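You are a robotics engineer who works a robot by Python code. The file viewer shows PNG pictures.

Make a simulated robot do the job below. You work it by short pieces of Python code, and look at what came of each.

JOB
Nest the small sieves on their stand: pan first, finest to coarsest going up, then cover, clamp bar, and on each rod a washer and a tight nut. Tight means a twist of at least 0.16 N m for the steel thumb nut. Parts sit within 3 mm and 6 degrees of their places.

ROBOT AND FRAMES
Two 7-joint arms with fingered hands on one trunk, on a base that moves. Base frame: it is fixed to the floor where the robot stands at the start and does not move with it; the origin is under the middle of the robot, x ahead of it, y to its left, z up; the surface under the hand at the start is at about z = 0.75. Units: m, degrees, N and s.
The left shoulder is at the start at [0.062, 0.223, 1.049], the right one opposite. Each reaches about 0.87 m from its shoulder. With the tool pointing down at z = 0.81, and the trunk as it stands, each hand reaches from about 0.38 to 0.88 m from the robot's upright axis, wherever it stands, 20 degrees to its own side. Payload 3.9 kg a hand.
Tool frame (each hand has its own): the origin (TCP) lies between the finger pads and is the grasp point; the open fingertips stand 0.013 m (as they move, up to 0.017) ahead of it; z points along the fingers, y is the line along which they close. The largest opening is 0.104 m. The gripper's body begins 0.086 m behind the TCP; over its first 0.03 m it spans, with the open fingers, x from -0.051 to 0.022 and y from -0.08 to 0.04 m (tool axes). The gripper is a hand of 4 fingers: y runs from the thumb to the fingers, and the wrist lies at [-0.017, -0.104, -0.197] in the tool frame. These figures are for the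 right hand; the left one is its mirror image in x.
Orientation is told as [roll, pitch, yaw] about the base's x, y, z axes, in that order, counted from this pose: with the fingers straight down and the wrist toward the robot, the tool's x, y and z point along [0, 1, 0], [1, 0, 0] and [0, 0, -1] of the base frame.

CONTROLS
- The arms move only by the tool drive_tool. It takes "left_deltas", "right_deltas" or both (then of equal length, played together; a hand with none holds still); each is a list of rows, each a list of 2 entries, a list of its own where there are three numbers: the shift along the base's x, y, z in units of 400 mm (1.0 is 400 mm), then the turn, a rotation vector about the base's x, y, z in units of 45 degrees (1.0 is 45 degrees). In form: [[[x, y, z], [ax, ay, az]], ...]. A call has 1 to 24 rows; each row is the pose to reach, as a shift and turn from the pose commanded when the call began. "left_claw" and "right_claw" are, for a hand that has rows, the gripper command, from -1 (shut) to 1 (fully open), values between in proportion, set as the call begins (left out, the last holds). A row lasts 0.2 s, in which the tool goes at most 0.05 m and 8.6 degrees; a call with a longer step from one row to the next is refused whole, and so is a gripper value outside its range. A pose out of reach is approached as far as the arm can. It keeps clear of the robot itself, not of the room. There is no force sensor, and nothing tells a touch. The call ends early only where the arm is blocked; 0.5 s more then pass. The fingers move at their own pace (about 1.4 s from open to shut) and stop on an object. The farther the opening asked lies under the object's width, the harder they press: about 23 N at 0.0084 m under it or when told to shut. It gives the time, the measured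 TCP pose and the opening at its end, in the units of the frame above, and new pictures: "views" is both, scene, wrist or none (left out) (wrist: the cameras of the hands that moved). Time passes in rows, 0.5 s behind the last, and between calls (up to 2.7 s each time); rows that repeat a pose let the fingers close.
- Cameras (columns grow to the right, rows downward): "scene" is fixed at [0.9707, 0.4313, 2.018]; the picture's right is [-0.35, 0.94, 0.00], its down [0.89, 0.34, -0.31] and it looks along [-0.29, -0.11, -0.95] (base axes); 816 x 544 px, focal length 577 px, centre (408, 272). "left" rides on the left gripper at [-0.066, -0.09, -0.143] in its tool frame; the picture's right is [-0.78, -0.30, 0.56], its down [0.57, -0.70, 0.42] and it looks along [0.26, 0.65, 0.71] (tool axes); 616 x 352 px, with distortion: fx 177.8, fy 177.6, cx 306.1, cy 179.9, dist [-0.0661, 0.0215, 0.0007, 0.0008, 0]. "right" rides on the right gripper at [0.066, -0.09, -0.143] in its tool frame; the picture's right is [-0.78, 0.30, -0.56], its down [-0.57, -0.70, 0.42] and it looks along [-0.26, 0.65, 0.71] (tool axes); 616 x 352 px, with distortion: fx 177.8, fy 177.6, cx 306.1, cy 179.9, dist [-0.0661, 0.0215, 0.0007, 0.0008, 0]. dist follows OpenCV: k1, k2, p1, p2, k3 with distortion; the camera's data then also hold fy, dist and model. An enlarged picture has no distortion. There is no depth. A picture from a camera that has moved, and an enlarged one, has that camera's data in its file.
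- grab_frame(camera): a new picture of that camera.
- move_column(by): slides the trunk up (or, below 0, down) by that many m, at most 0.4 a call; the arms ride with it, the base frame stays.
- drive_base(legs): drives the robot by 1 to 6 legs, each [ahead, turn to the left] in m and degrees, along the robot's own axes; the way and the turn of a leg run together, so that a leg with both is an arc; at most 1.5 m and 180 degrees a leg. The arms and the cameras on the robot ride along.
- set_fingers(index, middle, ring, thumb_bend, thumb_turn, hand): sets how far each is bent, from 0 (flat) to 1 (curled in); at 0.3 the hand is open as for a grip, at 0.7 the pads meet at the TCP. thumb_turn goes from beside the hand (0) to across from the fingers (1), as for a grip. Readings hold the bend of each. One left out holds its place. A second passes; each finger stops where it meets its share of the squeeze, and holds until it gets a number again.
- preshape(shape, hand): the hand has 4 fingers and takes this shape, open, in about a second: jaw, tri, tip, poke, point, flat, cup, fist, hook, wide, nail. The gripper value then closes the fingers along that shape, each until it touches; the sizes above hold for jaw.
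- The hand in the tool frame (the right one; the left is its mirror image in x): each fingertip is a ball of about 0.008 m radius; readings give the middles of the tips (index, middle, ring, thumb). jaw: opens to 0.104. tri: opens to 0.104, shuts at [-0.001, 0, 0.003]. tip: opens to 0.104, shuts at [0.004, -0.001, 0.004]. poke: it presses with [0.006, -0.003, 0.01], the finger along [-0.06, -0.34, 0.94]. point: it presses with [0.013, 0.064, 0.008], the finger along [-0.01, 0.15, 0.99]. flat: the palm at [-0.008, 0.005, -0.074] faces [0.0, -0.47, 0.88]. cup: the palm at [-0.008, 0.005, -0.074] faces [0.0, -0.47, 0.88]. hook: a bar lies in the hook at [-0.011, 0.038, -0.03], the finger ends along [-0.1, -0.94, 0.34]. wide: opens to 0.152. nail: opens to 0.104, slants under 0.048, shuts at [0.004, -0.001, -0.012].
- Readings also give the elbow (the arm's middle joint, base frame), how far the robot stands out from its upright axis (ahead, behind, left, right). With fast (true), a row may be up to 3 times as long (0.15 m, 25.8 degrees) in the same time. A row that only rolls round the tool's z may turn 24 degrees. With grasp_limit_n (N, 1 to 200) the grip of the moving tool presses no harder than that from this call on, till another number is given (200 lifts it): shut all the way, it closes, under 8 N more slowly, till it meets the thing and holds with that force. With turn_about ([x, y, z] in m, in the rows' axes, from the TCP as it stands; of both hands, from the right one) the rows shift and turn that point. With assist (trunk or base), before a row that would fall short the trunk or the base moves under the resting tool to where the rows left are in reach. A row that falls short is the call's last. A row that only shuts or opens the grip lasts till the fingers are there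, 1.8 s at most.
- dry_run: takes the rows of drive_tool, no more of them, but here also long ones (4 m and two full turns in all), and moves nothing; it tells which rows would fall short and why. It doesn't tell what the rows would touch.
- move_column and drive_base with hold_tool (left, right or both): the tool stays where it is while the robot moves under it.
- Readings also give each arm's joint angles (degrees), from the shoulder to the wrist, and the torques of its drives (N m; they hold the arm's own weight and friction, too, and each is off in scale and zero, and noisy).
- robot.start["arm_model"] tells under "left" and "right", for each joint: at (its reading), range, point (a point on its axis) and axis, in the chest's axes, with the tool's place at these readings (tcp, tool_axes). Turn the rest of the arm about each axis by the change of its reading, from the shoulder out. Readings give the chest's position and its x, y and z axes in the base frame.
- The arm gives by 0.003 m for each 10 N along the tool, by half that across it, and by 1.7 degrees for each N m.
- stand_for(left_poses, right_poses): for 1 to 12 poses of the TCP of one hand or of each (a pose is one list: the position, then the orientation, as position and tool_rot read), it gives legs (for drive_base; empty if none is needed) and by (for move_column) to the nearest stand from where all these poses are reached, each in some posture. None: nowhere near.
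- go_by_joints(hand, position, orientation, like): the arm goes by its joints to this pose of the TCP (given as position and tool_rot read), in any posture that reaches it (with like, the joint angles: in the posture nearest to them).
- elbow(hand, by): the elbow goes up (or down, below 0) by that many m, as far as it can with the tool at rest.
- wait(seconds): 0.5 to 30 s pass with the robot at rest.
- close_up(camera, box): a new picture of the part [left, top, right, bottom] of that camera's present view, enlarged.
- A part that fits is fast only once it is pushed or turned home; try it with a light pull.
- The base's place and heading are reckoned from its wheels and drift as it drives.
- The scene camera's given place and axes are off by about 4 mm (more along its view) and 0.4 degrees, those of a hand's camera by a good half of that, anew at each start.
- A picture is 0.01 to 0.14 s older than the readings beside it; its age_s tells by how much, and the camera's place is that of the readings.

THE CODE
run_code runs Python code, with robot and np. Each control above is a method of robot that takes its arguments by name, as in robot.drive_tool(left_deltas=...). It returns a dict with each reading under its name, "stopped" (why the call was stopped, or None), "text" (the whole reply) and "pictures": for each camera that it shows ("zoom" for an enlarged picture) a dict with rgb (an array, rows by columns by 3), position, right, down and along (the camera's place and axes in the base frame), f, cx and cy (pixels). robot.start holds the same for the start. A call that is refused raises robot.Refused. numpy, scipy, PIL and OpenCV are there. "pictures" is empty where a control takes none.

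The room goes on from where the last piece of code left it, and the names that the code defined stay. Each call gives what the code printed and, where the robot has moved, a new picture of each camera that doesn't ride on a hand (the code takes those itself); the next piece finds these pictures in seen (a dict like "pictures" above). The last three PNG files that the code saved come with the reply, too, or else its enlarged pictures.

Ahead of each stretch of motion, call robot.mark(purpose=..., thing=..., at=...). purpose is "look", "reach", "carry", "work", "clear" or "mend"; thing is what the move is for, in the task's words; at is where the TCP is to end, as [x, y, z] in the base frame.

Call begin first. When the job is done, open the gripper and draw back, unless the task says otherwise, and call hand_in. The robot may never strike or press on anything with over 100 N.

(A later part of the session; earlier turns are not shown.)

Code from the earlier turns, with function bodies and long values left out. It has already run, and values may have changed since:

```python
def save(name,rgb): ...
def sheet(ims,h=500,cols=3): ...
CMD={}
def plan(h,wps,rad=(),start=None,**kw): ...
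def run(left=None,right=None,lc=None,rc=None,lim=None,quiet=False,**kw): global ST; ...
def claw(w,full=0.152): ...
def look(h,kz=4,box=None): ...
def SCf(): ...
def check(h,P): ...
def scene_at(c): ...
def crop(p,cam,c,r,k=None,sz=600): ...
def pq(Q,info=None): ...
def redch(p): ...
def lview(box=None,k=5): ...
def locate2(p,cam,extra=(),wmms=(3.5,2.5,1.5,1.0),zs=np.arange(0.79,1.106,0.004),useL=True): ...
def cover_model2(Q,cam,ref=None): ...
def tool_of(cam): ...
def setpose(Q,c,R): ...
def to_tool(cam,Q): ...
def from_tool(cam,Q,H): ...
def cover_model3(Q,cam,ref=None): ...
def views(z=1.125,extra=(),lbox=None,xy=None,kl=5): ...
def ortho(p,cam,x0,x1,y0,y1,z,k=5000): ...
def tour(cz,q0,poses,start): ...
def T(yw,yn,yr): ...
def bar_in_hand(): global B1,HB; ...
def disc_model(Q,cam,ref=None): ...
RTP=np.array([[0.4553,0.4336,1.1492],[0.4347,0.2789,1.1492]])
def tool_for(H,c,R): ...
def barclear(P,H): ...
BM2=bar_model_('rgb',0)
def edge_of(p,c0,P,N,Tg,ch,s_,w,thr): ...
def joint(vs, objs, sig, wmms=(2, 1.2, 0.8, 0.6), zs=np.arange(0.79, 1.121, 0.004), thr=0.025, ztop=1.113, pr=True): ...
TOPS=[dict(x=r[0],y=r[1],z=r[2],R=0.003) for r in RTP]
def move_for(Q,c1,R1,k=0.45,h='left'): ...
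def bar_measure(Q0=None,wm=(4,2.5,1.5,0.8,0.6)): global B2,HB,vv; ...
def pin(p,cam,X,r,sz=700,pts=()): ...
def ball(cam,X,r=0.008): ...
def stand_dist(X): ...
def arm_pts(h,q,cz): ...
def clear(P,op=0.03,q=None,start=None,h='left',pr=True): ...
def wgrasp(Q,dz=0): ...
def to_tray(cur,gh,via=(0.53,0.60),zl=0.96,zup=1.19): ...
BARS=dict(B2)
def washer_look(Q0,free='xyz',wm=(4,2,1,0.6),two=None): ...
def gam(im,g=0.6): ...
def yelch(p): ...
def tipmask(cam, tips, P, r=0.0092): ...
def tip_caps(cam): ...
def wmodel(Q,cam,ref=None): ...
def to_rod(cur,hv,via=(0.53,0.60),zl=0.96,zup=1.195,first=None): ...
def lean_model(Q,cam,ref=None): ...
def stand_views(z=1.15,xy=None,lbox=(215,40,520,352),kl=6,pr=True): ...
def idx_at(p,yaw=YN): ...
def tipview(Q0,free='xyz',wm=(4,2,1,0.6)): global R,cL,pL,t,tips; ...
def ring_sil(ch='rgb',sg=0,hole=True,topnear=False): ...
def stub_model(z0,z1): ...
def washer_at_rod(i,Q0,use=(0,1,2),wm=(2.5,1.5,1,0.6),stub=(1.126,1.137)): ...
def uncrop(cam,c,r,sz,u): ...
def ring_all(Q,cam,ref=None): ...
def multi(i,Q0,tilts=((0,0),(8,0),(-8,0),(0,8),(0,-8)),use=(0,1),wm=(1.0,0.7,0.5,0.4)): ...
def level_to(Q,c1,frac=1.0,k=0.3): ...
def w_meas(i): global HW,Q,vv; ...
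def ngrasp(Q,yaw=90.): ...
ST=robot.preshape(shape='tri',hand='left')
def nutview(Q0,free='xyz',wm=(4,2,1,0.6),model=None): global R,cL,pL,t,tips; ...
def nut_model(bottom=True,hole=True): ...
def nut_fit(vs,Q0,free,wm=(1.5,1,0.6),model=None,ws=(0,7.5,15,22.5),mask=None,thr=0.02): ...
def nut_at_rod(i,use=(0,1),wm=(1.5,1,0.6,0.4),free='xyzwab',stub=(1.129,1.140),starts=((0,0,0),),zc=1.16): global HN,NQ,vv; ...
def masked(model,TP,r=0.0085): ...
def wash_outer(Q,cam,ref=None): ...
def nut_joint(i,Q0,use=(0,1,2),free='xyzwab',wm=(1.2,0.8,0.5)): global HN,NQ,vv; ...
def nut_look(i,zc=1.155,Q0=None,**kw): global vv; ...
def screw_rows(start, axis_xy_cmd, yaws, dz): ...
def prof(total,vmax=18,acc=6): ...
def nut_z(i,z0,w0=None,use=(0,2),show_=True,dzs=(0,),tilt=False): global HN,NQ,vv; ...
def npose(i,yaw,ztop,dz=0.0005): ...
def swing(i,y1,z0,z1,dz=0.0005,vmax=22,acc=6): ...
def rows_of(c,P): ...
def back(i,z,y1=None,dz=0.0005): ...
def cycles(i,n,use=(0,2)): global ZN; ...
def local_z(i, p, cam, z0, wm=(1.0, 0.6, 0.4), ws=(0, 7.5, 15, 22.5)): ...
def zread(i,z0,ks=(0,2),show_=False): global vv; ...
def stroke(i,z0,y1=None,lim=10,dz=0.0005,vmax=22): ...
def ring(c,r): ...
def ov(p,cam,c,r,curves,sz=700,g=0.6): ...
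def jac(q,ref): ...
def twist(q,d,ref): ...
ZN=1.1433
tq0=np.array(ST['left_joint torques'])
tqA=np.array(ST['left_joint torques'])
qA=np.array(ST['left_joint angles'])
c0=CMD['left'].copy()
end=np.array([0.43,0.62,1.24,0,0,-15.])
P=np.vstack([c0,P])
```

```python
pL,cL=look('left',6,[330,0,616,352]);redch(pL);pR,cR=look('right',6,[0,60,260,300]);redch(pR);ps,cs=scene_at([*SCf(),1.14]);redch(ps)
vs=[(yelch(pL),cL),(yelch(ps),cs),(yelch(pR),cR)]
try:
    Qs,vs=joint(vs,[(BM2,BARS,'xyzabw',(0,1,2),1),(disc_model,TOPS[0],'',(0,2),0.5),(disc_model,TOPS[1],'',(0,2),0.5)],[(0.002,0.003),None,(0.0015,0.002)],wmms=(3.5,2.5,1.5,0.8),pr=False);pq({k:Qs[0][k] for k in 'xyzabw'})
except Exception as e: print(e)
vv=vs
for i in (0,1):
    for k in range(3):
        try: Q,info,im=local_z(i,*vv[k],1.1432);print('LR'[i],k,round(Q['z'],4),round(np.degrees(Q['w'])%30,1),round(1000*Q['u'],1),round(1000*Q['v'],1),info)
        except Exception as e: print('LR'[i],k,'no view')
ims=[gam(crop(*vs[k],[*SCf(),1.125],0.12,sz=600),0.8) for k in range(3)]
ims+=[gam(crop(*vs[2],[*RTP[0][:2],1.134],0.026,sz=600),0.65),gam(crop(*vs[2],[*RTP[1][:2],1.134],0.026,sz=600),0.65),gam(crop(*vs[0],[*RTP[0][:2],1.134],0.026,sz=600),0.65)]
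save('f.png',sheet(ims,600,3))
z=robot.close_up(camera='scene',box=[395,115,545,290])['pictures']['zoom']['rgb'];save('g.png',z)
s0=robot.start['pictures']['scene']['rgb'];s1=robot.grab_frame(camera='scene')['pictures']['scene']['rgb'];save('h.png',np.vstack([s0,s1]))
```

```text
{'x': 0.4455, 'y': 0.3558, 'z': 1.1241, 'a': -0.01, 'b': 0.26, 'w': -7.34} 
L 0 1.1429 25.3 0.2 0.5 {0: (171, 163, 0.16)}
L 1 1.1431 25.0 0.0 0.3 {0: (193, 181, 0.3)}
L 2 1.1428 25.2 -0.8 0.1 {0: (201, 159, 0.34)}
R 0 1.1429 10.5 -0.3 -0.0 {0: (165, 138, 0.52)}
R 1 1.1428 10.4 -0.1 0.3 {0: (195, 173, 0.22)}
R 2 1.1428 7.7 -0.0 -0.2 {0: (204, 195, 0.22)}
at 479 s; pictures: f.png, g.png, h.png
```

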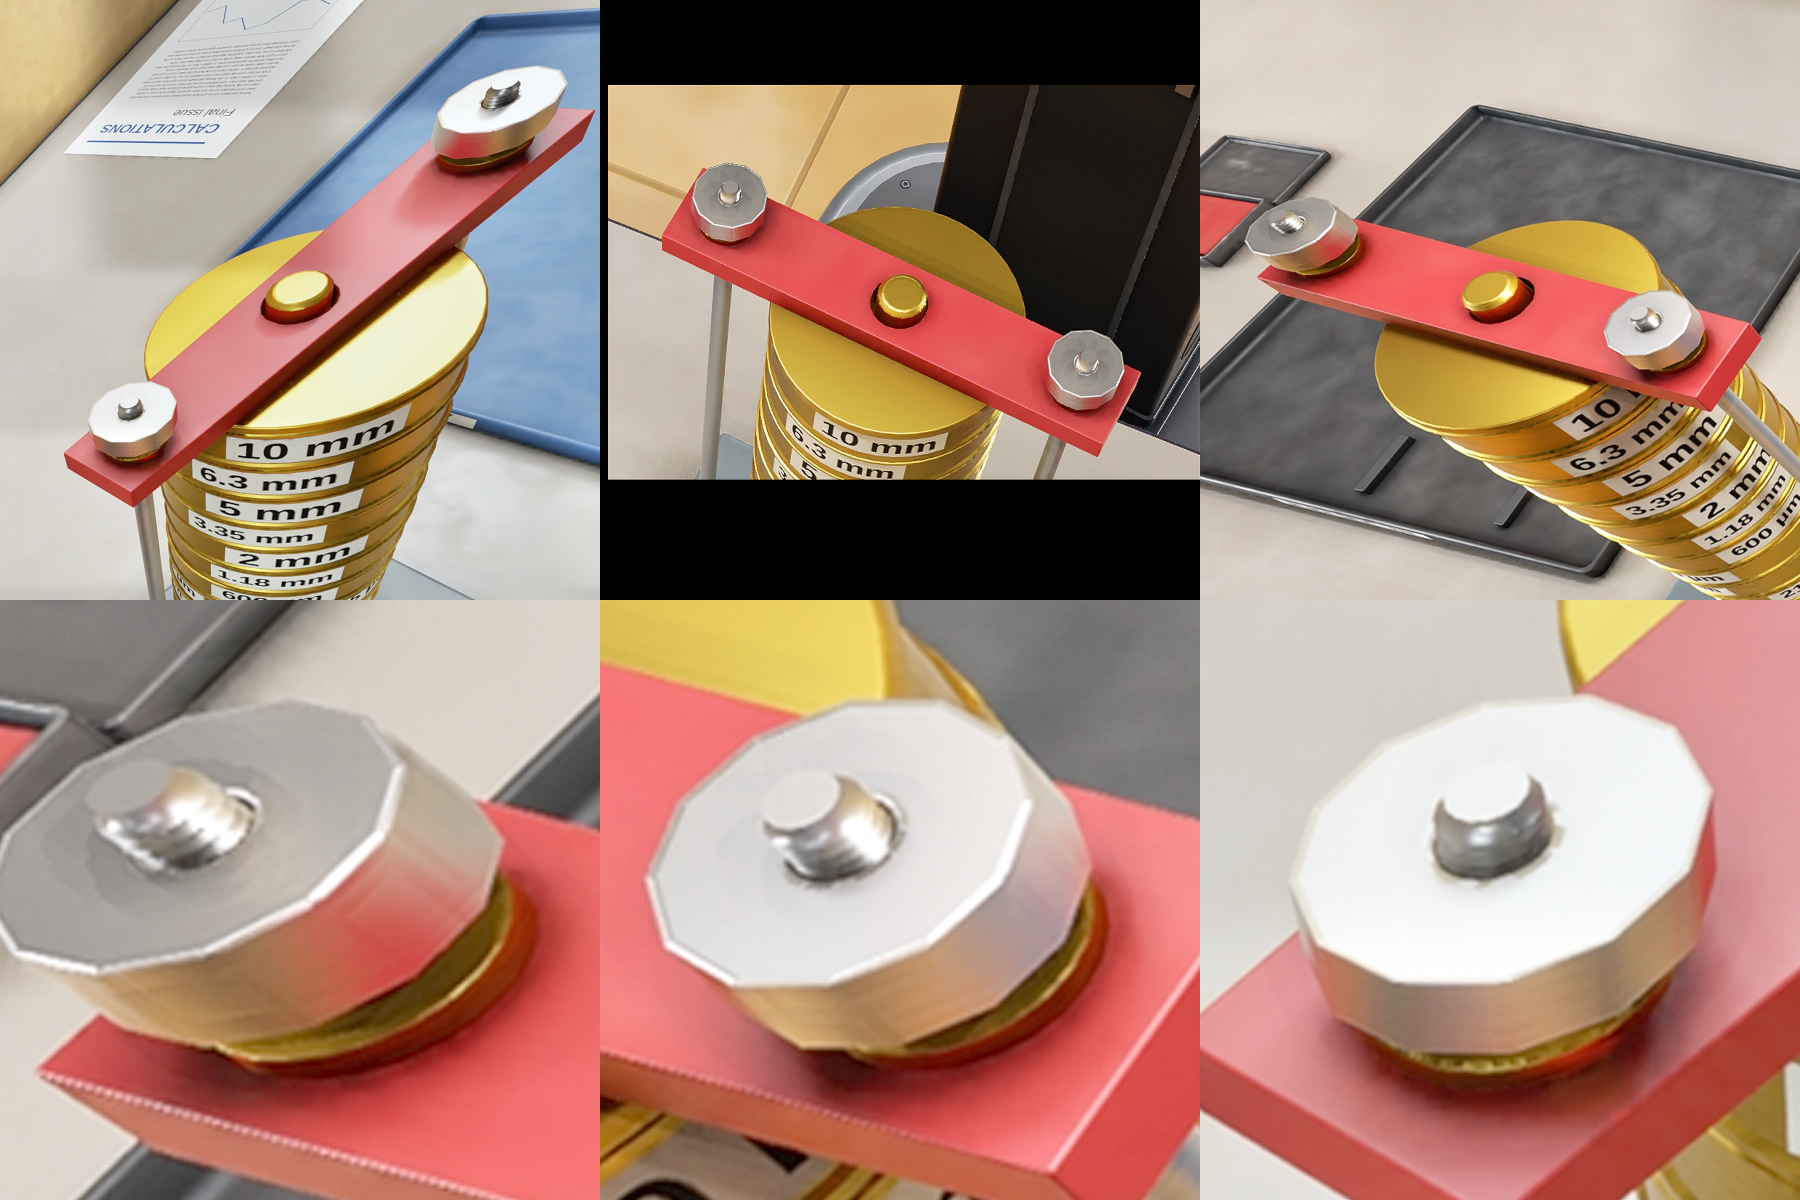

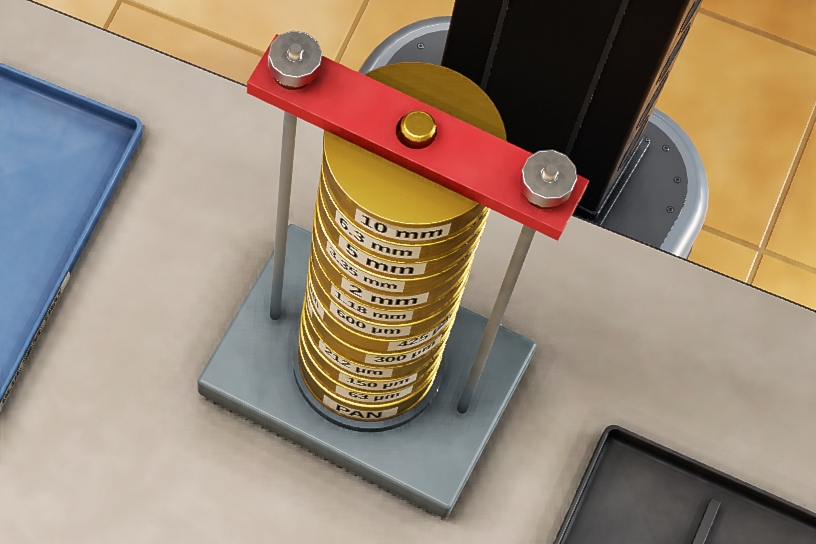

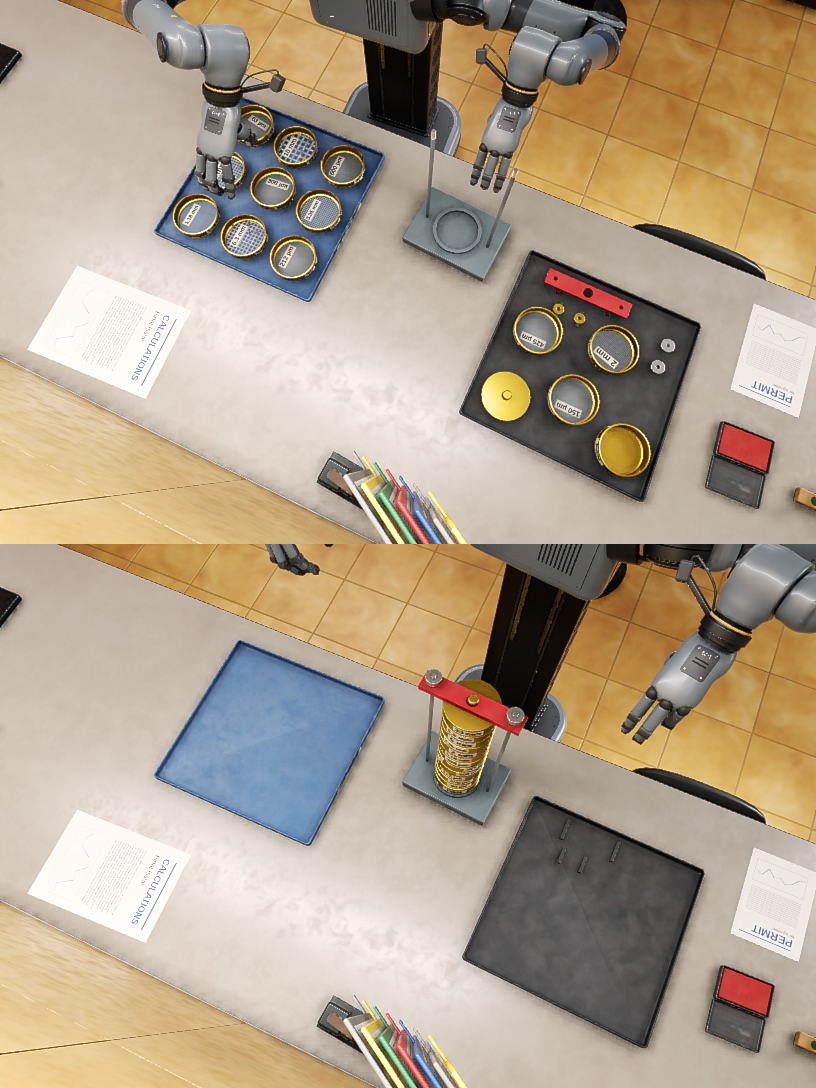

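Request:
hand_in()

```text
Handed in.
```

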